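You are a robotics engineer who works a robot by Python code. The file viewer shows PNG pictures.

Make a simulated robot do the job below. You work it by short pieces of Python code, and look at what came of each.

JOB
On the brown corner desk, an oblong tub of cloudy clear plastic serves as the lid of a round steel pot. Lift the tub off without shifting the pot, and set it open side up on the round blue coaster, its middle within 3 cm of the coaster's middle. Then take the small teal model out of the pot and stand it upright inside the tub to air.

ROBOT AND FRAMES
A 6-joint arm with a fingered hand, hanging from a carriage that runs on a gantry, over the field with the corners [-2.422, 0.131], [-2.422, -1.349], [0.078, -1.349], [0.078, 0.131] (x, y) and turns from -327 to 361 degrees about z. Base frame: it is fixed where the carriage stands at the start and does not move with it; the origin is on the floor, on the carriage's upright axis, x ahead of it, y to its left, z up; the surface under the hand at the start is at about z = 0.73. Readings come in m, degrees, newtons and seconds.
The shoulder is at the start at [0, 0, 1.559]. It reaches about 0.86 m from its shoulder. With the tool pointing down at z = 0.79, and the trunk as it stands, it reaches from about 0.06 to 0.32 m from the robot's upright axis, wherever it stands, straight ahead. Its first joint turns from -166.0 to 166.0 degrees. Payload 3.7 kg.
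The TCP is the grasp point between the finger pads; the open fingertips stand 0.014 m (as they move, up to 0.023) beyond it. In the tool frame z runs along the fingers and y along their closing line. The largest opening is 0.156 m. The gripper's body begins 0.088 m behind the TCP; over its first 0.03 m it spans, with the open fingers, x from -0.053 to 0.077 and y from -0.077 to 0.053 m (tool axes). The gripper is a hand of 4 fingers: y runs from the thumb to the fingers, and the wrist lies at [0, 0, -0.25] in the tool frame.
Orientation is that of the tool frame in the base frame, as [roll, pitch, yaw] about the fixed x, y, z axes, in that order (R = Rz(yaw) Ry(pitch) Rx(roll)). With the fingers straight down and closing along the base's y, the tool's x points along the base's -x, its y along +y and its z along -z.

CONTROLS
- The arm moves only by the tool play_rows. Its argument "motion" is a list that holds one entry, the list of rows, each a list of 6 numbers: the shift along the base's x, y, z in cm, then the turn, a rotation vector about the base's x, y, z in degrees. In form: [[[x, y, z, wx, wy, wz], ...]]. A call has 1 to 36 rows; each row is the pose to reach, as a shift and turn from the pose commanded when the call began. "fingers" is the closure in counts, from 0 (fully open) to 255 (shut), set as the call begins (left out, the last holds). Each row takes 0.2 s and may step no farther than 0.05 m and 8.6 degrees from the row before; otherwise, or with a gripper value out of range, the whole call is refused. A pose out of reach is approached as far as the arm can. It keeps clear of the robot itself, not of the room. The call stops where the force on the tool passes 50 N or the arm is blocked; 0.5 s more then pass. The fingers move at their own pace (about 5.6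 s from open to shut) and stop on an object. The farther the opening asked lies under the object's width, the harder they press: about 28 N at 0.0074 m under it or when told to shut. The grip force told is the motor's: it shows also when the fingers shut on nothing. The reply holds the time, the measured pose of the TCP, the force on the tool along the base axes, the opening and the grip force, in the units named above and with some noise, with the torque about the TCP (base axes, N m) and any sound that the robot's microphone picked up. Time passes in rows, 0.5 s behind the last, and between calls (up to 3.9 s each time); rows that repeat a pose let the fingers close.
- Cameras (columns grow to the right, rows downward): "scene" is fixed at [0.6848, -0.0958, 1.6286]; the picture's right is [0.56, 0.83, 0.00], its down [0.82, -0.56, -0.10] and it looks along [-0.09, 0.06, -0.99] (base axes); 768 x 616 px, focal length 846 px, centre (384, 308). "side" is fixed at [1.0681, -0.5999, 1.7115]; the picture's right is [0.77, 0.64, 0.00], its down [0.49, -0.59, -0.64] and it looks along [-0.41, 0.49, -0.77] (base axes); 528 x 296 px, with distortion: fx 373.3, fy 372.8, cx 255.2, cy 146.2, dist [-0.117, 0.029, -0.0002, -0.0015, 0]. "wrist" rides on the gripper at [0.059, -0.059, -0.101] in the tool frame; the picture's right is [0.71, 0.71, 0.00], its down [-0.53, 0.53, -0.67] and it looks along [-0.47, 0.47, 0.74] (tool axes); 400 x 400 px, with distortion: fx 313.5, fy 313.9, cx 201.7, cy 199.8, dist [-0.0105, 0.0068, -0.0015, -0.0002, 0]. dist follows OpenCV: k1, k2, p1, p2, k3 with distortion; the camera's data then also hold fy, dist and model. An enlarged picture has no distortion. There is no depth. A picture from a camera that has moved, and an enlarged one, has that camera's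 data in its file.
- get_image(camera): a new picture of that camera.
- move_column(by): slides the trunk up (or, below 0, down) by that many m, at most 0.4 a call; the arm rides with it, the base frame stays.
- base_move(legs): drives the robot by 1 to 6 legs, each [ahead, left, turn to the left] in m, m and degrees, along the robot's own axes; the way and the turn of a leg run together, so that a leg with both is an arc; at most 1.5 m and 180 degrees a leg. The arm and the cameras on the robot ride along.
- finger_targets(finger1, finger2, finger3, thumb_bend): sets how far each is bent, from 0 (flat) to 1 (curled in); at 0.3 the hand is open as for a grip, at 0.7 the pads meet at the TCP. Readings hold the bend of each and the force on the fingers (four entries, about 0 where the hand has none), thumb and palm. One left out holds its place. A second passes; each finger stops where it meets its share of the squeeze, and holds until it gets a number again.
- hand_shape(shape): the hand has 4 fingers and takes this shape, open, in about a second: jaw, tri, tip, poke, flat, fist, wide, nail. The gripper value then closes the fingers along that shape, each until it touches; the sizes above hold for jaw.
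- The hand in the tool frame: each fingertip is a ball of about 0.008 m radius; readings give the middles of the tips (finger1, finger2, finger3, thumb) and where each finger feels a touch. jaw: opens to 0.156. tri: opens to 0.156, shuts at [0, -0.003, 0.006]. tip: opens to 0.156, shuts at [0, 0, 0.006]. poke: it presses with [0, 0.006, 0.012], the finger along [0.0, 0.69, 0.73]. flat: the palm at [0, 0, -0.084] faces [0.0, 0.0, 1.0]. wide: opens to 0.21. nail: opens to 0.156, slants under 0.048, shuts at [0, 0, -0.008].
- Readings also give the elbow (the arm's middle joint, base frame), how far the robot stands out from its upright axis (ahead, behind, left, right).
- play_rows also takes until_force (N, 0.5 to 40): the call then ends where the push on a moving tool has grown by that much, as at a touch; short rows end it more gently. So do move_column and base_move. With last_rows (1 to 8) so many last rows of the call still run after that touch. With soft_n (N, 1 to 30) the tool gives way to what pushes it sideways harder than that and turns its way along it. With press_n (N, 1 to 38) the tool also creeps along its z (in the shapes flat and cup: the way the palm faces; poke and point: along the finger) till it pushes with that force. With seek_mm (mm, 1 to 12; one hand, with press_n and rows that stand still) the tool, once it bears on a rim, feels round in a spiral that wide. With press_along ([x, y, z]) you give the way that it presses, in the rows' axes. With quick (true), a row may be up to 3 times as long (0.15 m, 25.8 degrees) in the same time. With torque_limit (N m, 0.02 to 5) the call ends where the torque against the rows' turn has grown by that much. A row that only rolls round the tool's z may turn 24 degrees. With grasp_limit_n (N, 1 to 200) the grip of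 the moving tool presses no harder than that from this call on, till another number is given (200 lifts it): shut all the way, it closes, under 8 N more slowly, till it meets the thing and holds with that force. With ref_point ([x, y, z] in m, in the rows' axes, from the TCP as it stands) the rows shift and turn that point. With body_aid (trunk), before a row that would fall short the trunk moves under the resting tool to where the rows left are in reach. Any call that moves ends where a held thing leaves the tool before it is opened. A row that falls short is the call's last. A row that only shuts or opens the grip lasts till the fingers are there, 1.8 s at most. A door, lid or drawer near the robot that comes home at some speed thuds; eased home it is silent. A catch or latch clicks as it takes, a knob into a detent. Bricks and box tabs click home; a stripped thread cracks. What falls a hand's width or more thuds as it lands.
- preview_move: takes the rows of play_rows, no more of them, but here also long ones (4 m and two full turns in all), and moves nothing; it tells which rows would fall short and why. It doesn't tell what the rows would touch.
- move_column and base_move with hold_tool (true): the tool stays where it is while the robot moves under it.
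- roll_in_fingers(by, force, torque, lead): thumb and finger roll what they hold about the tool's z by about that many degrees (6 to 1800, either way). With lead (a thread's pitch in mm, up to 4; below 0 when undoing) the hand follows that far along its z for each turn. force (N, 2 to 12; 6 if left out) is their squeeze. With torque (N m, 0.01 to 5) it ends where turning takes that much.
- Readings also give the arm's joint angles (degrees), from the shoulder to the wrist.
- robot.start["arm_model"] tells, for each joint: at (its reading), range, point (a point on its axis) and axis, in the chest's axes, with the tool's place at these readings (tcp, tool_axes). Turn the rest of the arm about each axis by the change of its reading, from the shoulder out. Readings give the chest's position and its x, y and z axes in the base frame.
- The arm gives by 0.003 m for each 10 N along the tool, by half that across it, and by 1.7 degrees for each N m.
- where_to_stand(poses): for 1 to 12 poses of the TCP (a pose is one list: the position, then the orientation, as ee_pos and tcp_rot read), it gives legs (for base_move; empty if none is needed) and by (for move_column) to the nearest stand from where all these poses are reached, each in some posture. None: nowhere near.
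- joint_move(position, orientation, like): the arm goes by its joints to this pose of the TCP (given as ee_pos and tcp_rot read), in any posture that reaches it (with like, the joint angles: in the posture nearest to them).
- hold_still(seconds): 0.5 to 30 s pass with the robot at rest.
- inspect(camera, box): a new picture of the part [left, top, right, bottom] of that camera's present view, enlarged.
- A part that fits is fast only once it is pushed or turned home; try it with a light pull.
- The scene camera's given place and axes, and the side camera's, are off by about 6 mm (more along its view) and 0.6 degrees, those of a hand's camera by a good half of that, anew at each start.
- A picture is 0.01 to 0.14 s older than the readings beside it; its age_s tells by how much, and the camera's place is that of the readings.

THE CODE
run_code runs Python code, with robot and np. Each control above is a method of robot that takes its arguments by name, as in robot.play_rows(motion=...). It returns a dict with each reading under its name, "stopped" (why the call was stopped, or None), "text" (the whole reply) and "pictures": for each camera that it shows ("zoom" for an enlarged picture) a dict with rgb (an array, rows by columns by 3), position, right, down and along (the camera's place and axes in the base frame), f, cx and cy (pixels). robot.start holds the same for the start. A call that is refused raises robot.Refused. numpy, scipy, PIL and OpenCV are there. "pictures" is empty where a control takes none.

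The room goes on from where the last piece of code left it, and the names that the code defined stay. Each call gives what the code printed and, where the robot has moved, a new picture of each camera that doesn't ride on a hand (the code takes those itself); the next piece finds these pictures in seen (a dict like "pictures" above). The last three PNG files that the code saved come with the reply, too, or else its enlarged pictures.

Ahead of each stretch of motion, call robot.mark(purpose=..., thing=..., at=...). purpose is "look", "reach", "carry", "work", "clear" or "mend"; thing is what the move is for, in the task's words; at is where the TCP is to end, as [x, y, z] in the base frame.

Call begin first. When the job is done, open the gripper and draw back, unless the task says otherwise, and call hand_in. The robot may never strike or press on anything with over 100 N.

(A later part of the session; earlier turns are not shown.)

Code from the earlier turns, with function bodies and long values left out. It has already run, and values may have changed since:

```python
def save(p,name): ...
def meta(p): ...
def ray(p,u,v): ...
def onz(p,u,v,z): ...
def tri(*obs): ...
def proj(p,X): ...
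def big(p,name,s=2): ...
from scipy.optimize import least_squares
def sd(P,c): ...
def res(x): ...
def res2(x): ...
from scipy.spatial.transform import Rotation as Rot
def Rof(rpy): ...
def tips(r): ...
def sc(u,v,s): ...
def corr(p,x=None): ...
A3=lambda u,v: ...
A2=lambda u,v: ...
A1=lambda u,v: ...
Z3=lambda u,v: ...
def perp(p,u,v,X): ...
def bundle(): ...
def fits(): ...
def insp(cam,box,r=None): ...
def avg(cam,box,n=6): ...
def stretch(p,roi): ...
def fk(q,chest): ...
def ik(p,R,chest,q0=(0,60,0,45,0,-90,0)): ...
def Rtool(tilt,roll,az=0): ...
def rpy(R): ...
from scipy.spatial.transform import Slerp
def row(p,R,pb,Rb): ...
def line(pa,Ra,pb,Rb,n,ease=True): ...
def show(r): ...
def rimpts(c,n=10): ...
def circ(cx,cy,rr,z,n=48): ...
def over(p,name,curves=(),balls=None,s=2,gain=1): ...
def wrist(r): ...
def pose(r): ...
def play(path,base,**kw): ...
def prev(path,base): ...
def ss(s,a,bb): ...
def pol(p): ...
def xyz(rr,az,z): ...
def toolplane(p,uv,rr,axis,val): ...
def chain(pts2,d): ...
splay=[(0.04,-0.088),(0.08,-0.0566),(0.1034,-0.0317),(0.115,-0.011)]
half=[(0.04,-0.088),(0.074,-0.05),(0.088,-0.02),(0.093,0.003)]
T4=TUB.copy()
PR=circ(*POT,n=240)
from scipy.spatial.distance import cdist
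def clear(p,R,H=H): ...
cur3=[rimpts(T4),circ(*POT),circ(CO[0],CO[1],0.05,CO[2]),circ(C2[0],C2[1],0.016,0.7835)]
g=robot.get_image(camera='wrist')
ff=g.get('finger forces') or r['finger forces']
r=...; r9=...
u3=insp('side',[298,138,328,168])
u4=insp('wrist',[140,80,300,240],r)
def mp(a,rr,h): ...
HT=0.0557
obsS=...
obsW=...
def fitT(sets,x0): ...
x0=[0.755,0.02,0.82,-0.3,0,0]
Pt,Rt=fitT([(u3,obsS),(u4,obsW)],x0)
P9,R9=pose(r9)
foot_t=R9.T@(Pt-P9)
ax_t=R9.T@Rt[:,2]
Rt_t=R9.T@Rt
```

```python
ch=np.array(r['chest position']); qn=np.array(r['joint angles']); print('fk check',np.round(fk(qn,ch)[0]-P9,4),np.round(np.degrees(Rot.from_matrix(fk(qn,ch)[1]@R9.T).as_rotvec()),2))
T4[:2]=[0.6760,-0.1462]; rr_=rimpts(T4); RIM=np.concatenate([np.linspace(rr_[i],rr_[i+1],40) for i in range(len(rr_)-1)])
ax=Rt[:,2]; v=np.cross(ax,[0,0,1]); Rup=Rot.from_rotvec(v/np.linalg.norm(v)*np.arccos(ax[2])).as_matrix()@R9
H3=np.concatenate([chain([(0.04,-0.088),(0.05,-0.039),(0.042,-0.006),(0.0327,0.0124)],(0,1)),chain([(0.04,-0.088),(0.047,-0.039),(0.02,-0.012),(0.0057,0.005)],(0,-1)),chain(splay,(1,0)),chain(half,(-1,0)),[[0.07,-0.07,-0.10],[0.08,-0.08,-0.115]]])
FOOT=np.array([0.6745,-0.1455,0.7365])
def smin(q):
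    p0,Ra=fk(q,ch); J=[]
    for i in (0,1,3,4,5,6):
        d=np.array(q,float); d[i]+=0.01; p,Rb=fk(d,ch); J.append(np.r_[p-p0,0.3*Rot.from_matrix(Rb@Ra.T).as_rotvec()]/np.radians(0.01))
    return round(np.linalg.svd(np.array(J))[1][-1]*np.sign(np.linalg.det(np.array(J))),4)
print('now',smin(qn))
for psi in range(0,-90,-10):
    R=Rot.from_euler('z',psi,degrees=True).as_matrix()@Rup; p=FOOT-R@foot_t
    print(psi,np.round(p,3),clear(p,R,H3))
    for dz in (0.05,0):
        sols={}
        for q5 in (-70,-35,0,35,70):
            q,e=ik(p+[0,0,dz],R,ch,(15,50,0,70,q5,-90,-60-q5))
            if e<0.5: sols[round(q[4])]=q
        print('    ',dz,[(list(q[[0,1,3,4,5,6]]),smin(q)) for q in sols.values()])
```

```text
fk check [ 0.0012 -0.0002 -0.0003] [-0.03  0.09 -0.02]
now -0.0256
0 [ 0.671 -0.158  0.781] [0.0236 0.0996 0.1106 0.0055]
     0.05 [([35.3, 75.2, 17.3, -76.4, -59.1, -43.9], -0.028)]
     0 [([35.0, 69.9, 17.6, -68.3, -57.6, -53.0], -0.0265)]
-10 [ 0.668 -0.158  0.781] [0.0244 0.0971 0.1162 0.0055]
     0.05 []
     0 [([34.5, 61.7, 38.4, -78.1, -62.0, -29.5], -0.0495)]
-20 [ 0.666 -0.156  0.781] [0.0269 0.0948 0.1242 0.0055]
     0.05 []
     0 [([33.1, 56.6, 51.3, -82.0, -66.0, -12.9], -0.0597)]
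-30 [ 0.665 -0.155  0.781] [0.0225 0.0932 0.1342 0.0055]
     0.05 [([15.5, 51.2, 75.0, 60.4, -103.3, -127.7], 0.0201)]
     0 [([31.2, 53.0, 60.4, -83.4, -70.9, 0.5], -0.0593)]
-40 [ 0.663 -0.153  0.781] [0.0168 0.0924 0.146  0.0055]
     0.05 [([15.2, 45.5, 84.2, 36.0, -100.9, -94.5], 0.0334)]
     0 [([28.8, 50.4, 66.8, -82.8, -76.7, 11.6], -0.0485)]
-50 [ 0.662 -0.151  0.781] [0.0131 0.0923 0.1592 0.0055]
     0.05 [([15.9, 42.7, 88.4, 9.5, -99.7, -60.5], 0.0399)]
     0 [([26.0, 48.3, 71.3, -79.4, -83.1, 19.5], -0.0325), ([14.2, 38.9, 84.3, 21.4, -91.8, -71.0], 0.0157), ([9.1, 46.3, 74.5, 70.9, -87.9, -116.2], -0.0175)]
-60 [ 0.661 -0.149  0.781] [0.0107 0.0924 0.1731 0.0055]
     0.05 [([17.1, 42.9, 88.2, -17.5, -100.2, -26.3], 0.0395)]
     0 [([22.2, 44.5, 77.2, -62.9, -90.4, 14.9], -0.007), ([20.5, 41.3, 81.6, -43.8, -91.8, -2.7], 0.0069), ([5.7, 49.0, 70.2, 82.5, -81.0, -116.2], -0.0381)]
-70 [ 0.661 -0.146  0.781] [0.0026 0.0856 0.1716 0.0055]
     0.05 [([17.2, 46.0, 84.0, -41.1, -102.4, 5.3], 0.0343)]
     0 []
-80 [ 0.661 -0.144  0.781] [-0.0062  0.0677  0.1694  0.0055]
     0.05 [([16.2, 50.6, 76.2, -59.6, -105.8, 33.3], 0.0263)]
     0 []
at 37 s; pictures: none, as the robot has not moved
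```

```python
Rp=Rot.from_euler('z',-7,degrees=True).as_matrix()@Rup
b=pose(r); sl=Slerp([0,1],Rot.from_matrix([b[1],Rp])); N=18; path=[]; ok=True; q=qn.copy()
ring=np.array([mp(a,0.018,0) for a in range(0,360,15)])@Rt_t.T+foot_t
Fend=FOOT+[0,0,0.013]
for i in range(1,N+1):
    s=i/N; R=sl(ss(s,0,0.95)).as_matrix()
    F=np.r_[Pt[:2]+(Fend[:2]-Pt[:2])*ss(s,0,0.85),Pt[2]+(Fend[2]-Pt[2])*ss(s,0.38,1)]; p=F-R@foot_t; path.append((p,R))
    q,e=ik(p,R,ch,np.clip(q,[-164,-66,0,2,-83.9,-115,-172],[164,124,0,147,84,115,172])); W=p+ring@R.T; c=clear(p,R,H3); ct=[round(cdist(W,PR).min(),3),round(cdist(W,RIM).min(),3)]
    print(i,np.round(p,3),c,ct,q,e,smin(q)); ok&=e<0.5 and c.min()>0.012 and min(ct)>0.012
if ok and prev(path,b):
    r=play(path,b); show(r); print(r.get('touch'))
    def tower(P,R): return [np.array([mp(a,rr,h) for a in range(0,361,30)])@R.T+P for rr,h in ((0.018,0),(0.016,0.0505))]
    P,R=pose(r); tw=tower(P+R@foot_t,R@Rt_t)
    u5=insp('side',[215,160,295,225]); over(u5,'b2.png',tw,None,3,1.3)
    u6=insp('wrist',[140,80,300,240],r); over(u6,'w2.png',tw,None,3,1.4)
```

```text
1 [0.75  0.015 0.872] [0.0763 0.0585 0.0302 0.0972] [0.039, 0.084] [  6.1  71.6   0.   39.2 -47.7 -86.8 -47.7] 0.0 -0.0289
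2 [0.747 0.009 0.872] [0.0732 0.0607 0.033  0.097 ] [0.036, 0.08] [  7.3  72.2   0.   38.3 -52.5 -85.8 -43.7] 0.0 -0.0331
3 [ 0.743 -0.     0.872] [0.069  0.0626 0.0374 0.0969] [0.032, 0.074] [  9.   72.8   0.   37.3 -58.5 -84.5 -38.6] 0.0 -0.0373
4 [ 0.737 -0.012  0.872] [0.0646 0.0588 0.0431 0.0966] [0.027, 0.066] [ 11.1  73.3   0.   36.4 -64.8 -82.9 -33.5] 0.0 -0.0407
5 [ 0.731 -0.026  0.872] [0.0611 0.0571 0.0499 0.0964] [0.024, 0.06] [ 13.5  73.7   0.   35.8 -70.8 -81.1 -28.8] 0.0 -0.0431
6 [ 0.724 -0.042  0.872] [0.0594 0.0556 0.0574 0.0961] [0.022, 0.055] [ 16.   74.    0.   35.4 -76.2 -79.1 -24.7] 0.0 -0.0446
7 [ 0.716 -0.058  0.872] [0.0598 0.0549 0.0654 0.0958] [0.025, 0.051] [ 18.6  74.2   0.   35.3 -80.8 -76.9 -21.4] 0.0 -0.0455
8 [ 0.708 -0.075  0.869] [0.0594 0.0564 0.0736 0.0933] [0.035, 0.047] [ 21.3  73.9   0.   35.3 -84.  -74.6 -19.5] 0.2 -0.0459
9 [ 0.7   -0.092  0.864] [0.0568 0.0598 0.0818 0.0879] [0.048, 0.044] [ 23.9  73.5   0.   34.4 -84.  -72.3 -21. ] 3.0 -0.0456
10 [ 0.692 -0.108  0.856] [0.0531 0.0655 0.0896 0.0803] [0.062, 0.046] [ 26.4  72.7   0.   33.8 -84.  -70.1 -22.4] 4.4 -0.0453
11 [ 0.685 -0.123  0.847] [0.0489 0.0728 0.0968 0.0711] [0.076, 0.047] [ 28.7  71.6   0.   33.7 -84.  -68.  -23.8] 4.5 -0.0451
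12 [ 0.679 -0.136  0.837] [0.0454 0.0807 0.1032 0.0611] [0.089, 0.044] [ 30.8  70.2   0.   33.9 -84.  -66.1 -24.9] 3.4 -0.0451
13 [ 0.674 -0.146  0.827] [0.0431 0.0881 0.1083 0.0508] [0.101, 0.043] [ 32.5  68.7   0.   34.4 -84.  -64.5 -25.9] 1.4 -0.0454
14 [ 0.671 -0.153  0.817] [0.0423 0.0939 0.112  0.0409] [0.11, 0.041] [ 33.8  67.4   0.   34.5 -83.3 -63.2 -27.3] 0.0 -0.0454
15 [ 0.669 -0.157  0.808] [0.0418 0.0969 0.1139 0.0321] [0.116, 0.042] [ 34.5  66.5   0.   33.9 -81.5 -62.1 -29.5] 0.0 -0.0448
16 [ 0.669 -0.158  0.8  ] [0.0402 0.0972 0.1142 0.0249] [0.118, 0.044] [ 34.7  65.8   0.   33.5 -80.  -61.5 -31.2] 0.0 -0.0444
17 [ 0.669 -0.158  0.796] [0.0357 0.0974 0.1143 0.0202] [0.12, 0.046] [ 34.8  65.3   0.   33.3 -79.  -61.2 -32.2] 0.0 -0.0442
18 [ 0.669 -0.158  0.794] [0.0343 0.0974 0.1143 0.0185] [0.121, 0.047] [ 34.8  65.1   0.   33.4 -78.7 -61.1 -32.6] 0.0 -0.0443
at 37 s; pictures: none, as the robot has not moved
```

```python
Rz=lambda a: Rot.from_euler('z',a,degrees=True).as_matrix()
Rp=Rz(-4)@Rup
b=pose(r); sl=Slerp([0,1],Rot.from_matrix([b[1],Rup])); N=18; path=[]; ok=True; q=qn.copy()
for i in range(1,N+1):
    s=i/N; R=Rz(3.0*ss(s,0,0.45)-7.0*ss(s,0.5,1))@sl(ss(s,0,1)).as_matrix()
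    F=np.r_[Pt[:2]+(Fend[:2]-Pt[:2])*np.array([ss(s,0,0.72),ss(s,0,0.88)]),Pt[2]+(Fend[2]-Pt[2])*ss(s,0.35,1)]; p=F-R@foot_t; path.append((p,R))
    q,e=ik(p,R,ch,np.clip(q,[-164,-66,0,2,-83.9,-115,-172],[164,124,0,147,84,115,172])); W=p+ring@R.T; c=clear(p,R,H3); ct=[round(cdist(W,PR).min(),3),round(cdist(W,RIM).min(),3)]
    print(i,np.round(p,3),c,ct,q,e,smin(q)); ok&=e<0.1 and c.min()>0.012 and min(ct)>0.012 and q[4]>-82.5 and q[3]>22
print(ok)
def tower(P,R): return [np.array([mp(a,rr,h) for a in range(0,361,30)])@R.T+P for rr,h in ((0.018,0),(0.016,0.0505))]
if ok and prev(path,b):
    r=play(path,b); show(r); print(r.get('touch'))
    P,R=pose(r); tw=tower(P+R@foot_t,R@Rt_t)
    u5=insp('side',[215,160,295,225]); over(u5,'b2.png',tw,None,3,1.3)
    u6=insp('wrist',[140,80,300,240],r); over(u6,'w2.png',tw,None,3,1.4)
```

```text
1 [0.75  0.015 0.872] [0.0762 0.0583 0.0305 0.0972] [0.039, 0.084] [  6.1  71.7   0.   39.1 -48.2 -86.7 -47.4] 0.0 -0.0294
2 [0.746 0.009 0.872] [0.0729 0.0599 0.0344 0.0971] [0.035, 0.08] [  7.5  72.4   0.   37.9 -54.2 -85.5 -42.8] 0.0 -0.0343
3 [0.74  0.001 0.872] [0.0687 0.061  0.0401 0.0971] [0.03, 0.074] [  9.3  73.1   0.   36.7 -61.4 -84.  -37.5] 0.0 -0.0388
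4 [ 0.733 -0.011  0.872] [0.0647 0.0585 0.0475 0.0969] [0.026, 0.067] [ 11.5  73.8   0.   35.6 -68.6 -82.2 -32.5] 0.0 -0.0419
5 [ 0.725 -0.024  0.872] [0.0623 0.0565 0.0558 0.0968] [0.023, 0.06] [ 14.   74.3   0.   34.9 -75.3 -80.1 -28.2] 0.0 -0.0439
6 [ 0.716 -0.039  0.872] [0.0622 0.0542 0.0649 0.0967] [0.022, 0.055] [ 16.6  74.7   0.   34.3 -81.  -77.9 -24.8] 0.0 -0.0447
7 [ 0.706 -0.055  0.871] [0.0636 0.0544 0.0741 0.0957] [0.026, 0.051] [ 19.2  75.1   0.   33.2 -84.  -75.5 -24.2] 1.9 -0.0446
8 [ 0.697 -0.071  0.867] [0.0631 0.0562 0.083  0.0919] [0.036, 0.045] [ 21.8  75.3   0.   31.2 -84.  -73.1 -26.5] 5.7 -0.0435
9 [ 0.689 -0.087  0.861] [0.061  0.0604 0.0914 0.0858] [0.049, 0.041] [ 24.4  75.1   0.   29.6 -84.  -70.8 -28.8] 7.6 -0.0423
10 [ 0.682 -0.103  0.853] [0.0577 0.0665 0.0986 0.0778] [0.064, 0.042] [ 26.9  74.5   0.   28.7 -84.  -68.6 -30.7] 7.8 -0.0413
11 [ 0.676 -0.118  0.844] [0.0539 0.0738 0.1044 0.0686] [0.078, 0.044] [ 29.2  73.4   0.   28.5 -84.  -66.7 -32.1] 6.4 -0.0408
12 [ 0.672 -0.131  0.834] [0.0499 0.0812 0.1084 0.0588] [0.09, 0.039] [ 31.1  72.    0.   29.  -84.  -65.1 -32.7] 3.6 -0.0408
13 [ 0.671 -0.142  0.824] [0.0456 0.0875 0.1102 0.0489] [0.101, 0.038] [ 32.7  70.5   0.   29.7 -83.5 -63.7 -33.4] 0.0 -0.0411
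14 [ 0.671 -0.15   0.815] [0.0422 0.0926 0.1107 0.0395] [0.109, 0.039] [ 33.7  69.9   0.   28.  -80.2 -62.4 -36.7] 0.0 -0.0394
15 [ 0.67  -0.156  0.807] [0.0402 0.0961 0.1114 0.0312] [0.115, 0.042] [ 34.4  69.1   0.   27.1 -77.9 -61.3 -38.8] 0.0 -0.0382
16 [ 0.67  -0.158  0.8  ] [0.0391 0.0974 0.112  0.0245] [0.119, 0.044] [ 34.8  68.3   0.   27.1 -76.7 -60.6 -39.4] 0.0 -0.038
17 [ 0.67  -0.158  0.795] [0.0357 0.0977 0.1124 0.0201] [0.12, 0.046] [ 34.9  67.5   0.   27.5 -76.2 -60.1 -39.4] 0.0 -0.0383
18 [ 0.67  -0.158  0.794] [0.034  0.0979 0.1126 0.0185] [0.121, 0.047] [ 35.   67.3   0.   27.7 -76.  -60.  -39.4] 0.0 -0.0384
False
at 37 s; pictures: none, as the robot has not moved
```

```python
Rp=Rz(-4)@Rup; FOOT=np.array([0.6765,-0.1455,0.7365]); Fend=FOOT+[0,0,0.013]
b=pose(r); sl=Slerp([0,1],Rot.from_matrix([b[1],Rp])); N=18; path=[]; ok=True; q=qn.copy()
for i in range(1,N+1):
    s=i/N; R=sl(ss(s,0,0.9)).as_matrix()
    F=np.r_[Pt[:2]+(Fend[:2]-Pt[:2])*np.array([ss(s,0.03,0.95),ss(s,0,0.85)]),Pt[2]+(Fend[2]-Pt[2])*ss(s,0.35,1)]; p=F-R@foot_t; path.append((p,R))
    q,e=ik(p,R,ch,np.clip(q,[-164,-66,0,2,-83.9,-115,-172],[164,124,0,147,84,115,172])); W=p+ring@R.T; c=clear(p,R,H3); ct=[round(cdist(W,PR).min(),3),round(cdist(W,RIM).min(),3)]
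    print(i,np.round(p,3),c,ct,q,e,smin(q)); ok&=e<0.1 and c.min()>0.012 and min(ct)>0.012 and q[4]>-82.5 and q[3]>20
print(ok)
if ok and prev(path,b):
    r=play(path,b); show(r); print(r.get('touch'))
    P,R=pose(r); tw=tower(P+R@foot_t,R@Rt_t)
    u5=insp('side',[215,160,295,225]); over(u5,'b2.png',tw,None,3,1.3)
    u6=insp('wrist',[140,80,300,240],r); over(u6,'w2.png',tw,None,3,1.4)
```

```text
1 [0.751 0.015 0.872] [0.0762 0.0586 0.0294 0.0972] [0.04, 0.084] [  6.   71.6   0.   39.1 -46.7 -86.7 -48.6] 0.0 -0.0285
2 [0.749 0.009 0.872] [0.0728 0.0613 0.031  0.0971] [0.037, 0.08] [  7.1  72.2   0.   37.9 -50.4 -85.6 -45.7] 0.0 -0.0324
3 [ 0.746 -0.001  0.872] [0.0682 0.0634 0.0341 0.0969] [0.033, 0.074] [  8.9  73.    0.   36.5 -55.4 -84.1 -41.7] 0.0 -0.0365
4 [ 0.742 -0.013  0.872] [0.0632 0.0593 0.0384 0.0967] [0.028, 0.067] [ 11.   73.6   0.   35.2 -60.7 -82.2 -37.8] 0.0 -0.0399
5 [ 0.737 -0.027  0.872] [0.0591 0.0571 0.0437 0.0965] [0.025, 0.061] [ 13.4  74.2   0.   34.  -65.8 -80.1 -34.2] 0.0 -0.0421
6 [ 0.731 -0.042  0.872] [0.0567 0.0572 0.0499 0.0962] [0.023, 0.056] [ 15.9  74.7   0.   32.9 -70.2 -77.9 -31.3] 0.0 -0.0432
7 [ 0.724 -0.059  0.871] [0.0558 0.0546 0.0566 0.0952] [0.023, 0.051] [ 18.6  75.    0.   32.  -73.9 -75.5 -29.3] 0.0 -0.0436
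8 [ 0.717 -0.076  0.867] [0.0532 0.0535 0.0638 0.0914] [0.03, 0.045] [ 21.3  74.8   0.   31.4 -76.4 -73.1 -28.4] 0.0 -0.0436
9 [ 0.71  -0.093  0.861] [0.049  0.0553 0.0712 0.0852] [0.042, 0.041] [ 24.   74.3   0.   30.8 -77.9 -70.7 -28.7] 0.0 -0.0432
10 [ 0.703 -0.109  0.853] [0.0439 0.0602 0.0785 0.0773] [0.057, 0.042] [ 26.5  73.6   0.   30.  -78.5 -68.3 -29.8] 0.0 -0.0423
11 [ 0.696 -0.124  0.844] [0.0389 0.0675 0.0856 0.0681] [0.071, 0.038] [ 28.8  72.8   0.   29.  -78.3 -66.1 -31.8] 0.0 -0.0411
12 [ 0.69  -0.137  0.834] [0.0351 0.0759 0.0922 0.0583] [0.085, 0.034] [ 30.8  72.    0.   27.8 -77.6 -64.1 -34.1] 0.0 -0.0396
13 [ 0.684 -0.147  0.824] [0.0333 0.0841 0.0982 0.0485] [0.097, 0.034] [ 32.5  71.2   0.   26.6 -76.6 -62.5 -36.5] 0.0 -0.0381
14 [ 0.679 -0.154  0.815] [0.034  0.0908 0.1032 0.0392] [0.107, 0.036] [ 33.7  70.4   0.   25.7 -75.7 -61.1 -38.5] 0.0 -0.0368
15 [ 0.675 -0.158  0.806] [0.0355 0.0949 0.1071 0.031 ] [0.114, 0.04] [ 34.5  69.5   0.   25.5 -75.3 -60.3 -39.7] 0.0 -0.0363
16 [ 0.673 -0.158  0.8  ] [0.0367 0.0962 0.1096 0.0244] [0.117, 0.045] [ 34.8  68.5   0.   26.2 -75.4 -60.  -39.9] 0.0 -0.0369
17 [ 0.672 -0.158  0.795] [0.0357 0.0968 0.1105 0.02  ] [0.119, 0.047] [ 34.8  67.8   0.   26.7 -75.1 -59.9 -40.2] 0.0 -0.0374
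18 [ 0.672 -0.158  0.794] [0.0343 0.0968 0.1106 0.0185] [0.12, 0.048] [ 34.8  67.6   0.   26.7 -74.9 -59.9 -40.5] 0.0 -0.0374
True
every row is in reach
fingertips at the last pose, as now bent (base frame): [[0.564, -0.137, 0.759], [0.68, -0.123, 0.795], [0.758, -0.176, 0.829], [0.674, -0.161, 0.787]]
{'stopped': None, 't': 41.3, 'ee_pos': [0.6731, -0.1565, 0.7933], 'tcp_rot': [157.6, 23.3, 167.3], 'contact_force': [0.0, -0.3, 0.5], 'moment': [0.01, -0.01, 0.0], 'finger_gap': 0.1016, 'grip_force': 6.9, 'bend': [0.0, 0.55, 0.24, 0.71], 'finger forces': [0.0, 6.1, 0.0, 0.0, 6.8, 0.0], 'fingertips': [[0.115, -0.0001, -0.012], [-0.0005, 0.0327, 0.0124], [-0.0943, 0.0, 0.0017], [-0.0003, -0.0057, 0.005]], 'joint angles': [34.8, 67.8, 0.0, 26.1, -74.3, -59.3, -41.5], 'robot x, y, heading': [0.08, 0.0218, 0.2], 'chest position': [0.0778, 0.0214, 1.1226]}
[None, [-0.0005, 0.0289, 0.0113], None, [-0.0006, -0.0013, 0.0058]]
at 41 s; pictures: scene, side, b2.png, w2.png
```

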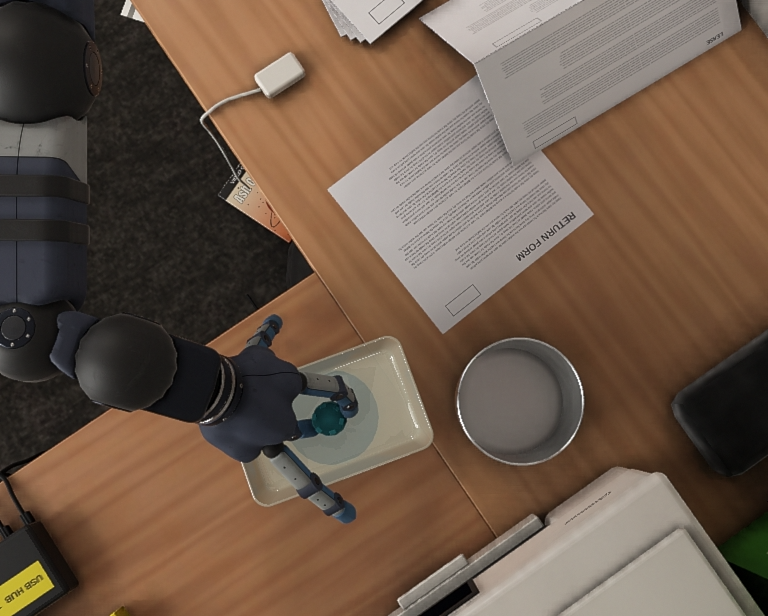

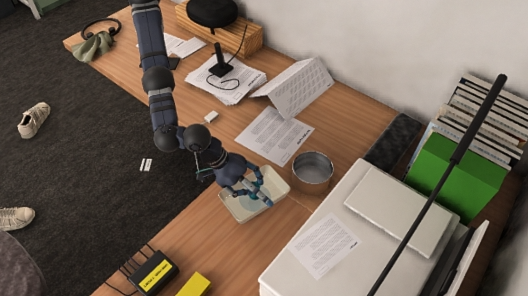

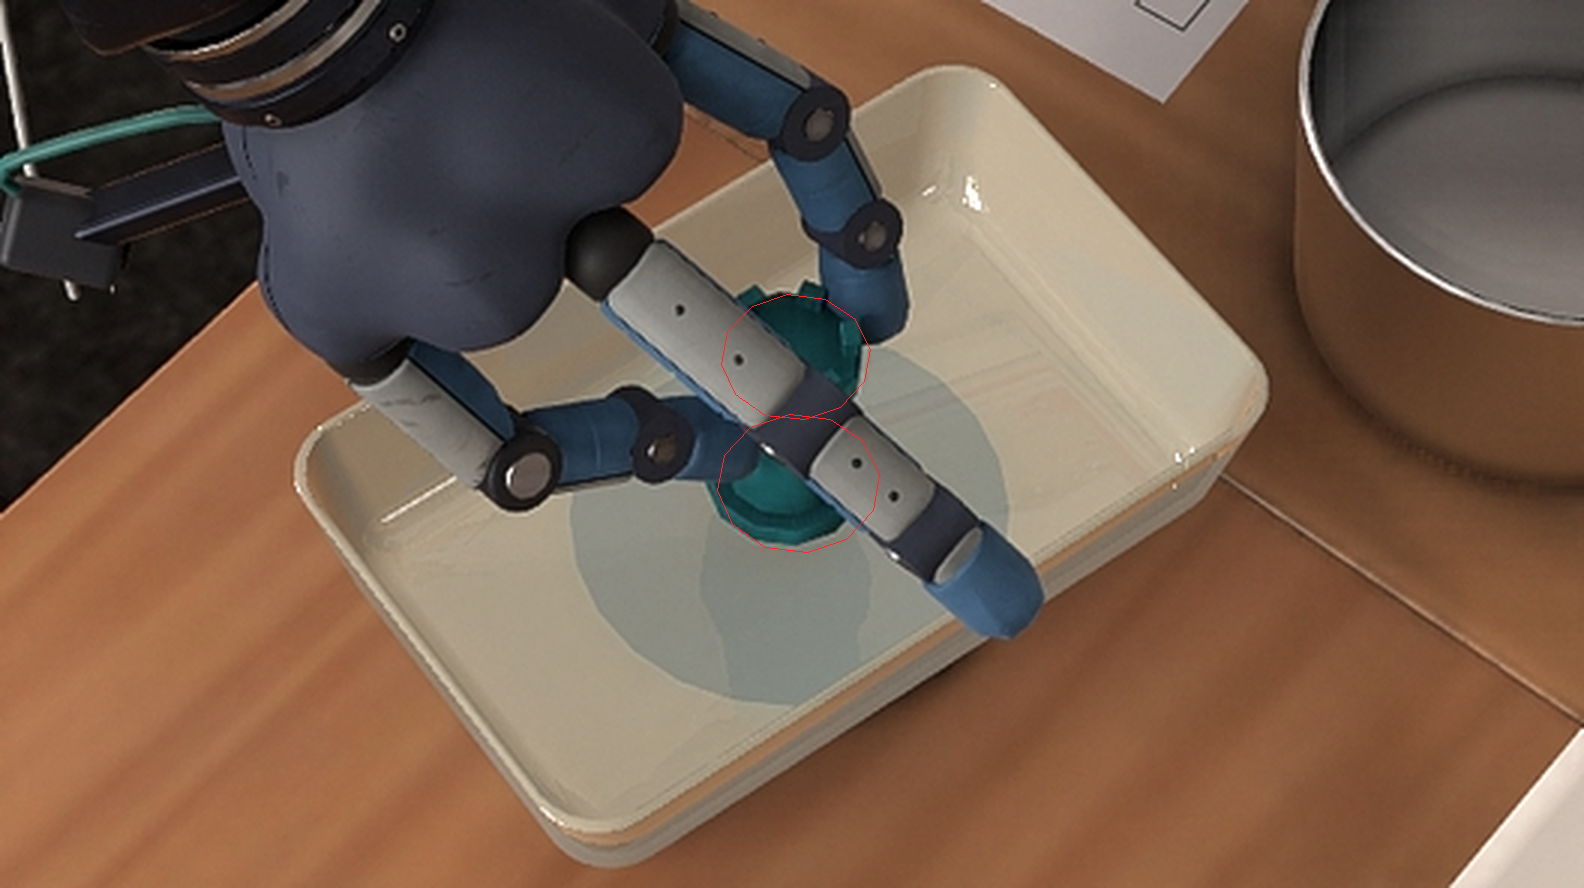

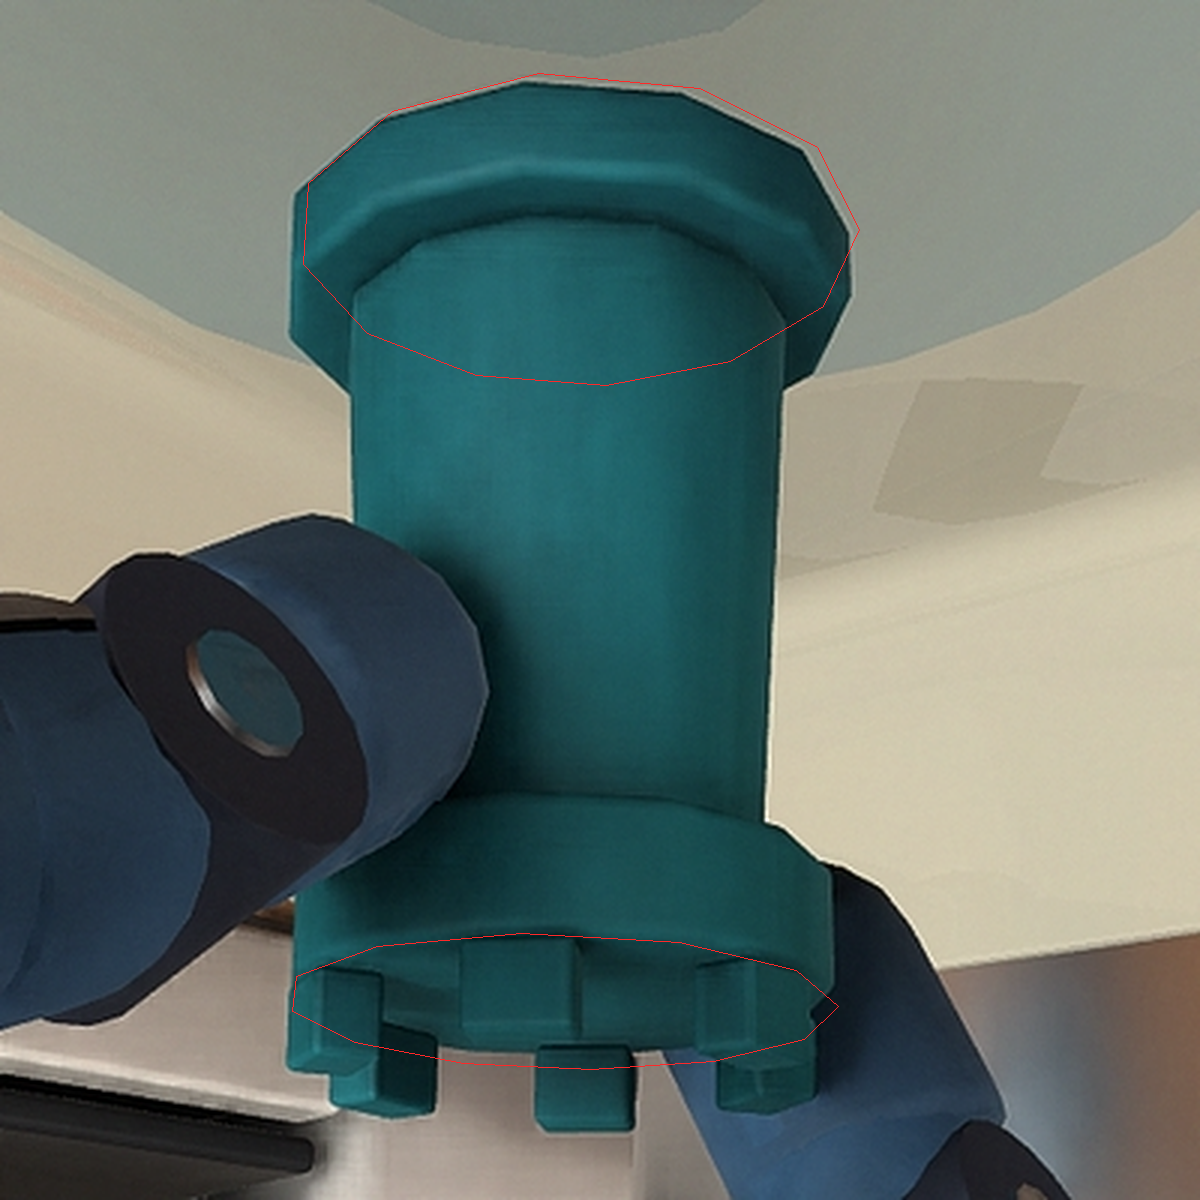

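```python
r=robot.play_rows(motion=[[[0,0,-z,0,0,0] for z in (0.35,0.7,0.95,1.15,1.3,1.45,1.6)]],until_force=2); show(r); print(r.get('touch'))
P,R=pose(r); print('foot',P+R@foot_t,'axis',R@ax_t,np.round(tips(r),4)); tw=tower(P+R@foot_t,R@Rt_t)
u5=insp('side',[215,160,295,225]); over(u5,'b2.png',[],None,3,1.3)
u7=insp('scene',[250,350,410,480]); over(u7,'b1.png',tw,None,2,1.3)
u6=wrist(r); over(u6,'w2.png',tw,None,3,1.2)
```

```text
{'stopped': "stopped in row 7: the force on the tool changed by as much as was asked; the commanded pose now lies on the row's line, as far along as the tool got", 't': 43.3, 'ee_pos': [0.6714, -0.158, 0.781], 'tcp_rot': [157.6, 23.3, 167.3], 'contact_force': [0.6, -0.8, 0.0], 'moment': [0.03, -0.06, -0.05], 'finger_gap': 0.1014, 'grip_force': 6.5, 'bend': [0.0, 0.55, 0.24, 0.71], 'finger forces': [0.0, 6.1, 0.0, 0.1, 6.9, 0.0], 'fingertips': [[0.115, -0.0001, -0.012], [0.001, 0.0335, 0.0122], [-0.0943, 0.0, 0.0017], [-0.0003, -0.0057, 0.005]], 'joint angles': [34.8, 66.4, 0.0, 26.3, -72.2, -59.0, -43.8], 'robot x, y, heading': [0.08, 0.0218, 0.2], 'chest position': [0.0779, 0.0214, 1.1226]}
[None, [-0.0007, 0.0278, 0.0113], None, [0.0004, -0.0009, 0.0063]]
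foot [ 0.6762868  -0.14516831  0.73676772] axis [-0.00455045 -0.00389546  0.99998206] [[ 0.5631 -0.1384  0.7457]
 [ 0.6778 -0.1229  0.782 ]
 [ 0.7566 -0.1765  0.8169]
 [ 0.6736 -0.1619  0.7749]]
at 43 s; pictures: scene, side, b2.png, b1.png, w2.png
```

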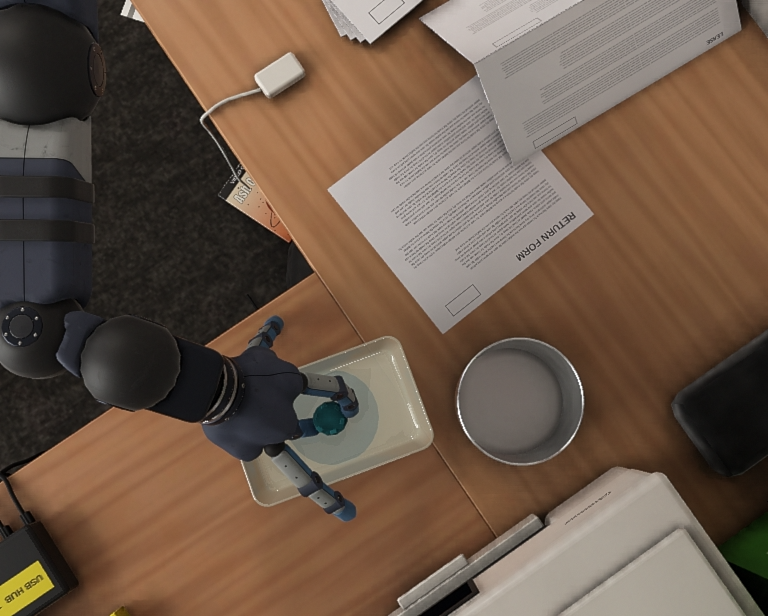

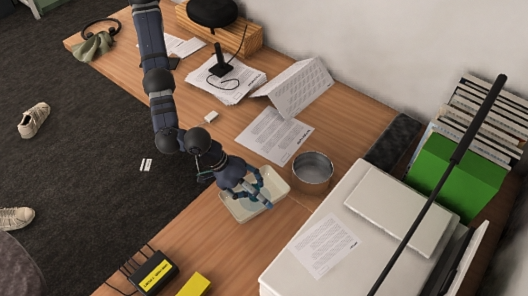

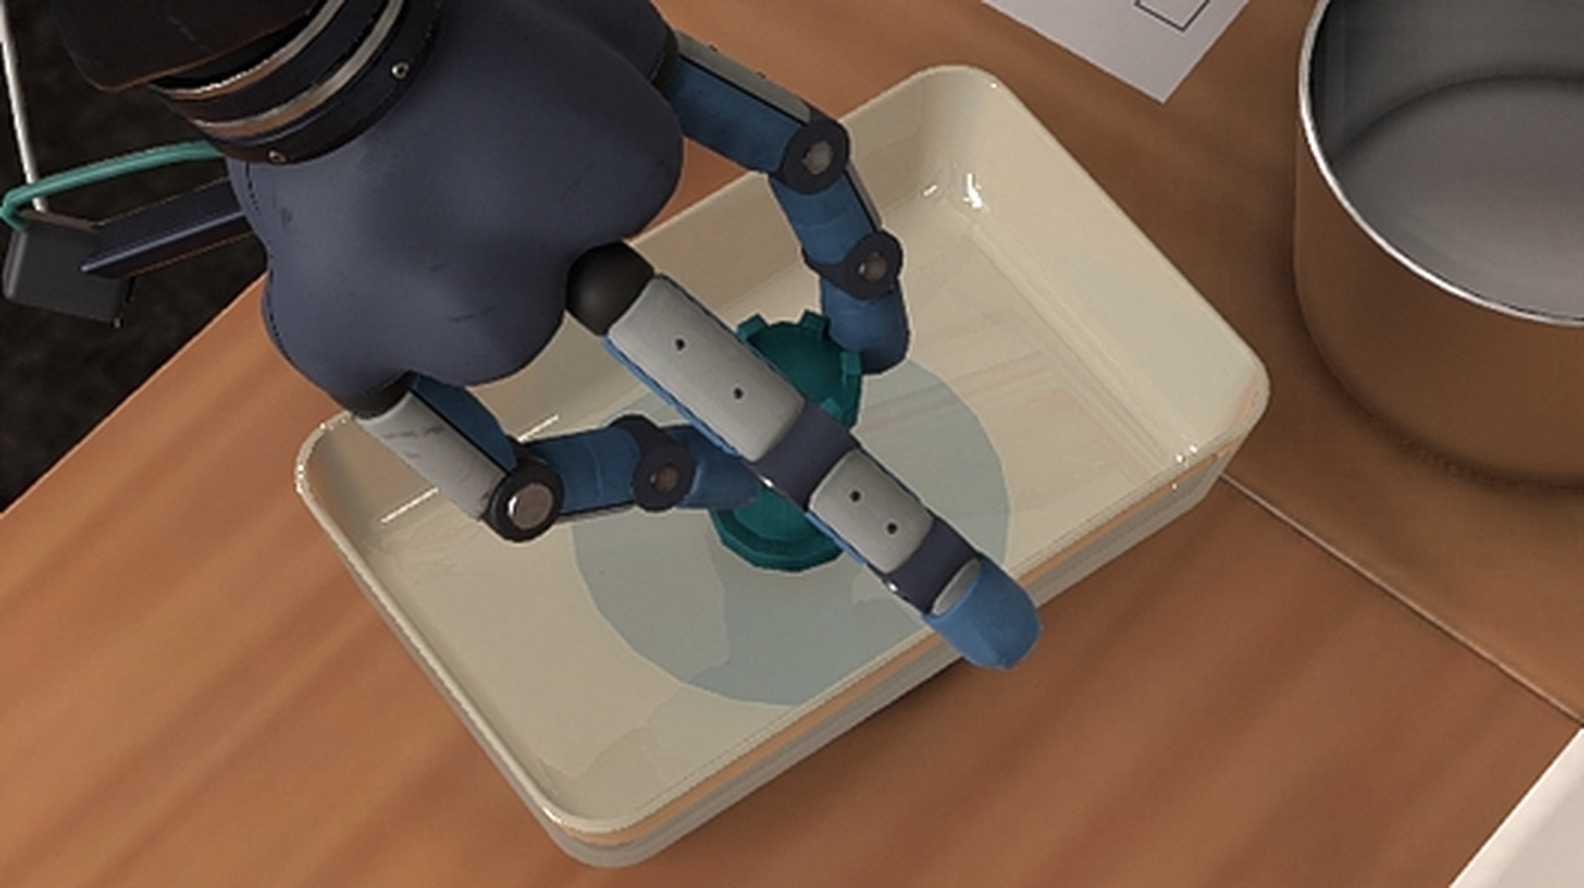

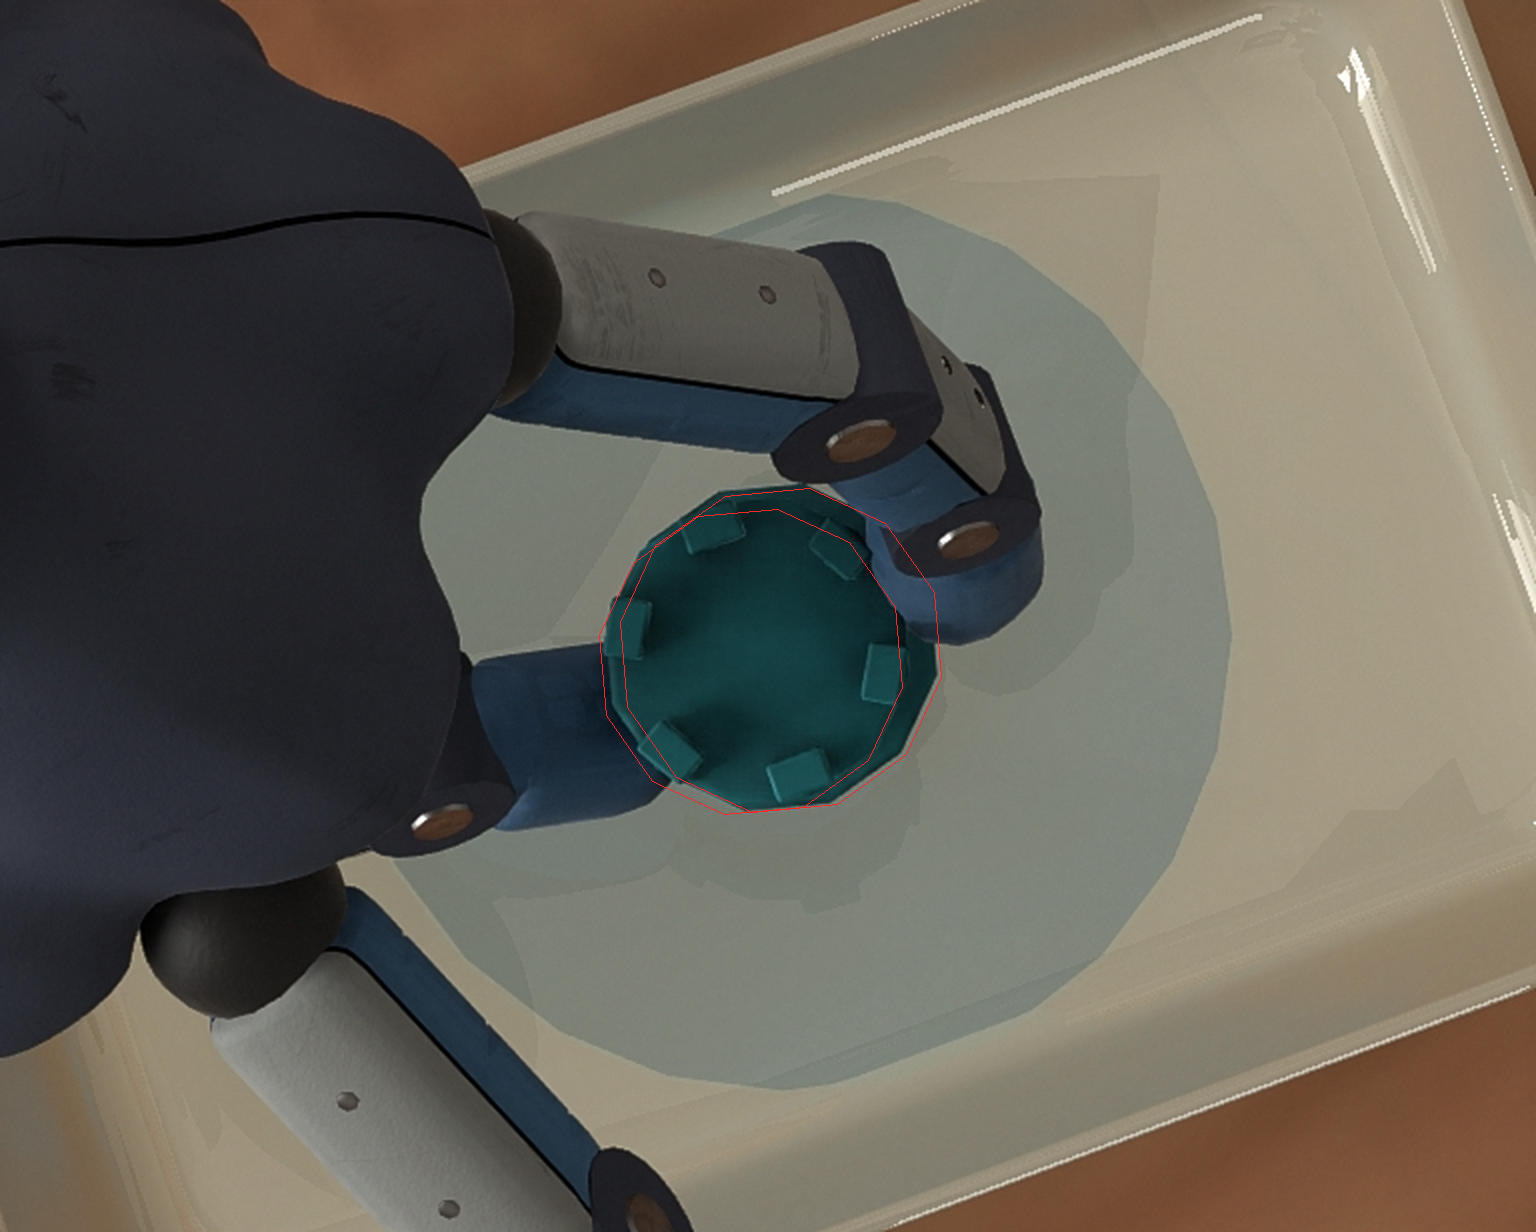

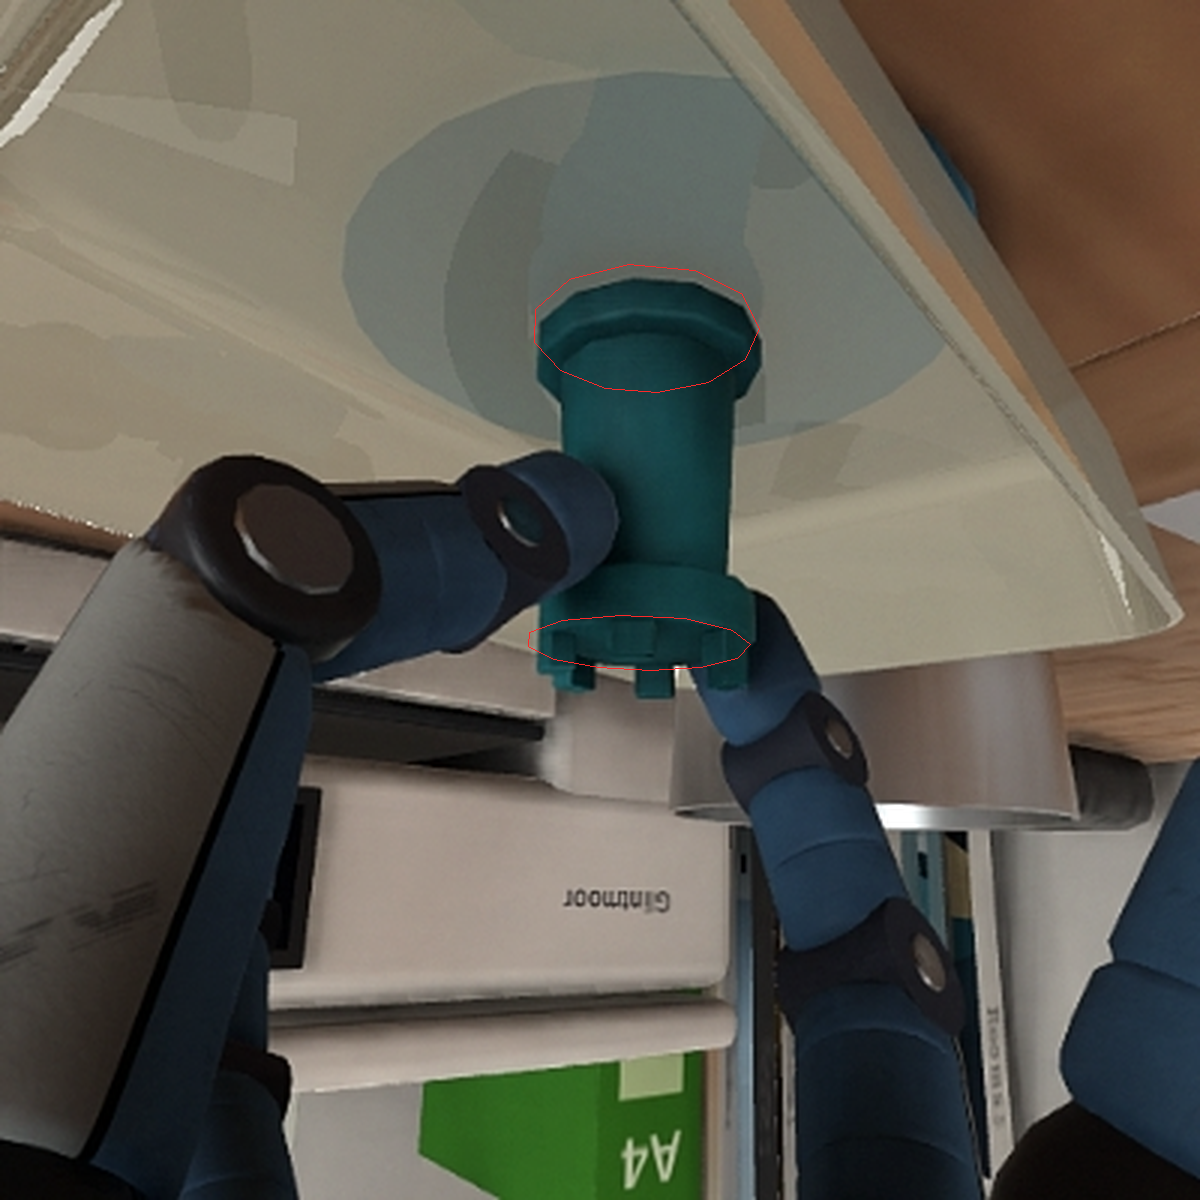

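```python
robot.mark(purpose='clear',thing='small teal model',at=[0.66,-0.19,0.91])
r=robot.finger_targets(finger2=0.46,thumb_bend=0.60); show(r); print(r.get('touch'),np.round(tips(r),4))
u5=insp('side',[215,160,295,225]); over(u5,'b2.png',[],None,3,1.3)
u7=insp('scene',[250,350,410,480]); over(u7,'b1.png',tw,None,2,1.3)
u6=wrist(r); over(u6,'w2.png',tw,None,3,1.2)
b=pose(r); ch=np.array(r['chest position'])
for Pe,Re in [([0.66,-0.19,0.91],b[1]),([0.66,-0.19,0.91],Rz(4)@b[1]),([0.67,-0.18,0.91],b[1])]:
    q=np.array(r['joint angles']); out=[]
    for p,R in line(*b,Pe,Re,6):
        q,e=ik(p,R,ch,np.clip(q,[-164,-66,0,2,-83.9,-115,-172],[164,124,0,147,84,115,172])); out.append((q[3],q[4],e))
    print(Pe,out)
```

```text
{'stopped': None, 't': 44.6, 'ee_pos': [0.6718, -0.1579, 0.7811], 'tcp_rot': [157.6, 23.3, 167.3], 'contact_force': [-0.4, 0.8, 0.4], 'moment': [0.01, -0.02, -0.05], 'finger_gap': 0.1042, 'grip_force': 0.0, 'bend': [0.0, 0.51, 0.24, 0.61], 'finger forces': [0.1, 0.0, 0.0, 0.0, 0.0, 0.0], 'fingertips': [[0.115, -0.0001, -0.012], [-0.0005, 0.0436, 0.0097], [-0.0943, 0.0, 0.0017], [0.0003, -0.0274, 0.0059]], 'joint angles': [34.7, 66.5, 0.0, 26.1, -72.0, -59.0, -44.0], 'robot x, y, heading': [0.08, 0.0218, 0.2], 'chest position': [0.0779, 0.0214, 1.1226]}
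None [[ 0.5635 -0.1383  0.7458]
 [ 0.679  -0.1144  0.7883]
 [ 0.757  -0.1764  0.817 ]
 [ 0.6726 -0.1817  0.7664]]
[0.66, -0.19, 0.91] [(25.7, -75.1, 0.0), (24.3, -78.5, 0.0), (21.7, -81.3, 0.0), (18.0, -82.9, 0.0), (13.7, -83.0, 0.0), (9.8, -82.0, 0.0)]
[0.66, -0.19, 0.91] [(24.7, -74.6, 0.0), (21.7, -77.1, 0.0), (16.9, -78.4, 0.0), (10.1, -77.6, 0.0), (2.0, -74.5, 0.6), (2.0, -76.8, 4.2)]
[0.67, -0.18, 0.91] [(25.5, -74.7, 0.0), (23.9, -77.6, 0.0), (21.1, -79.8, 0.0), (17.1, -80.8, 0.0), (12.5, -80.2, 0.0), (8.3, -78.7, 0.0)]
at 45 s; pictures: scene, side, b2.png, b1.png, w2.png
```

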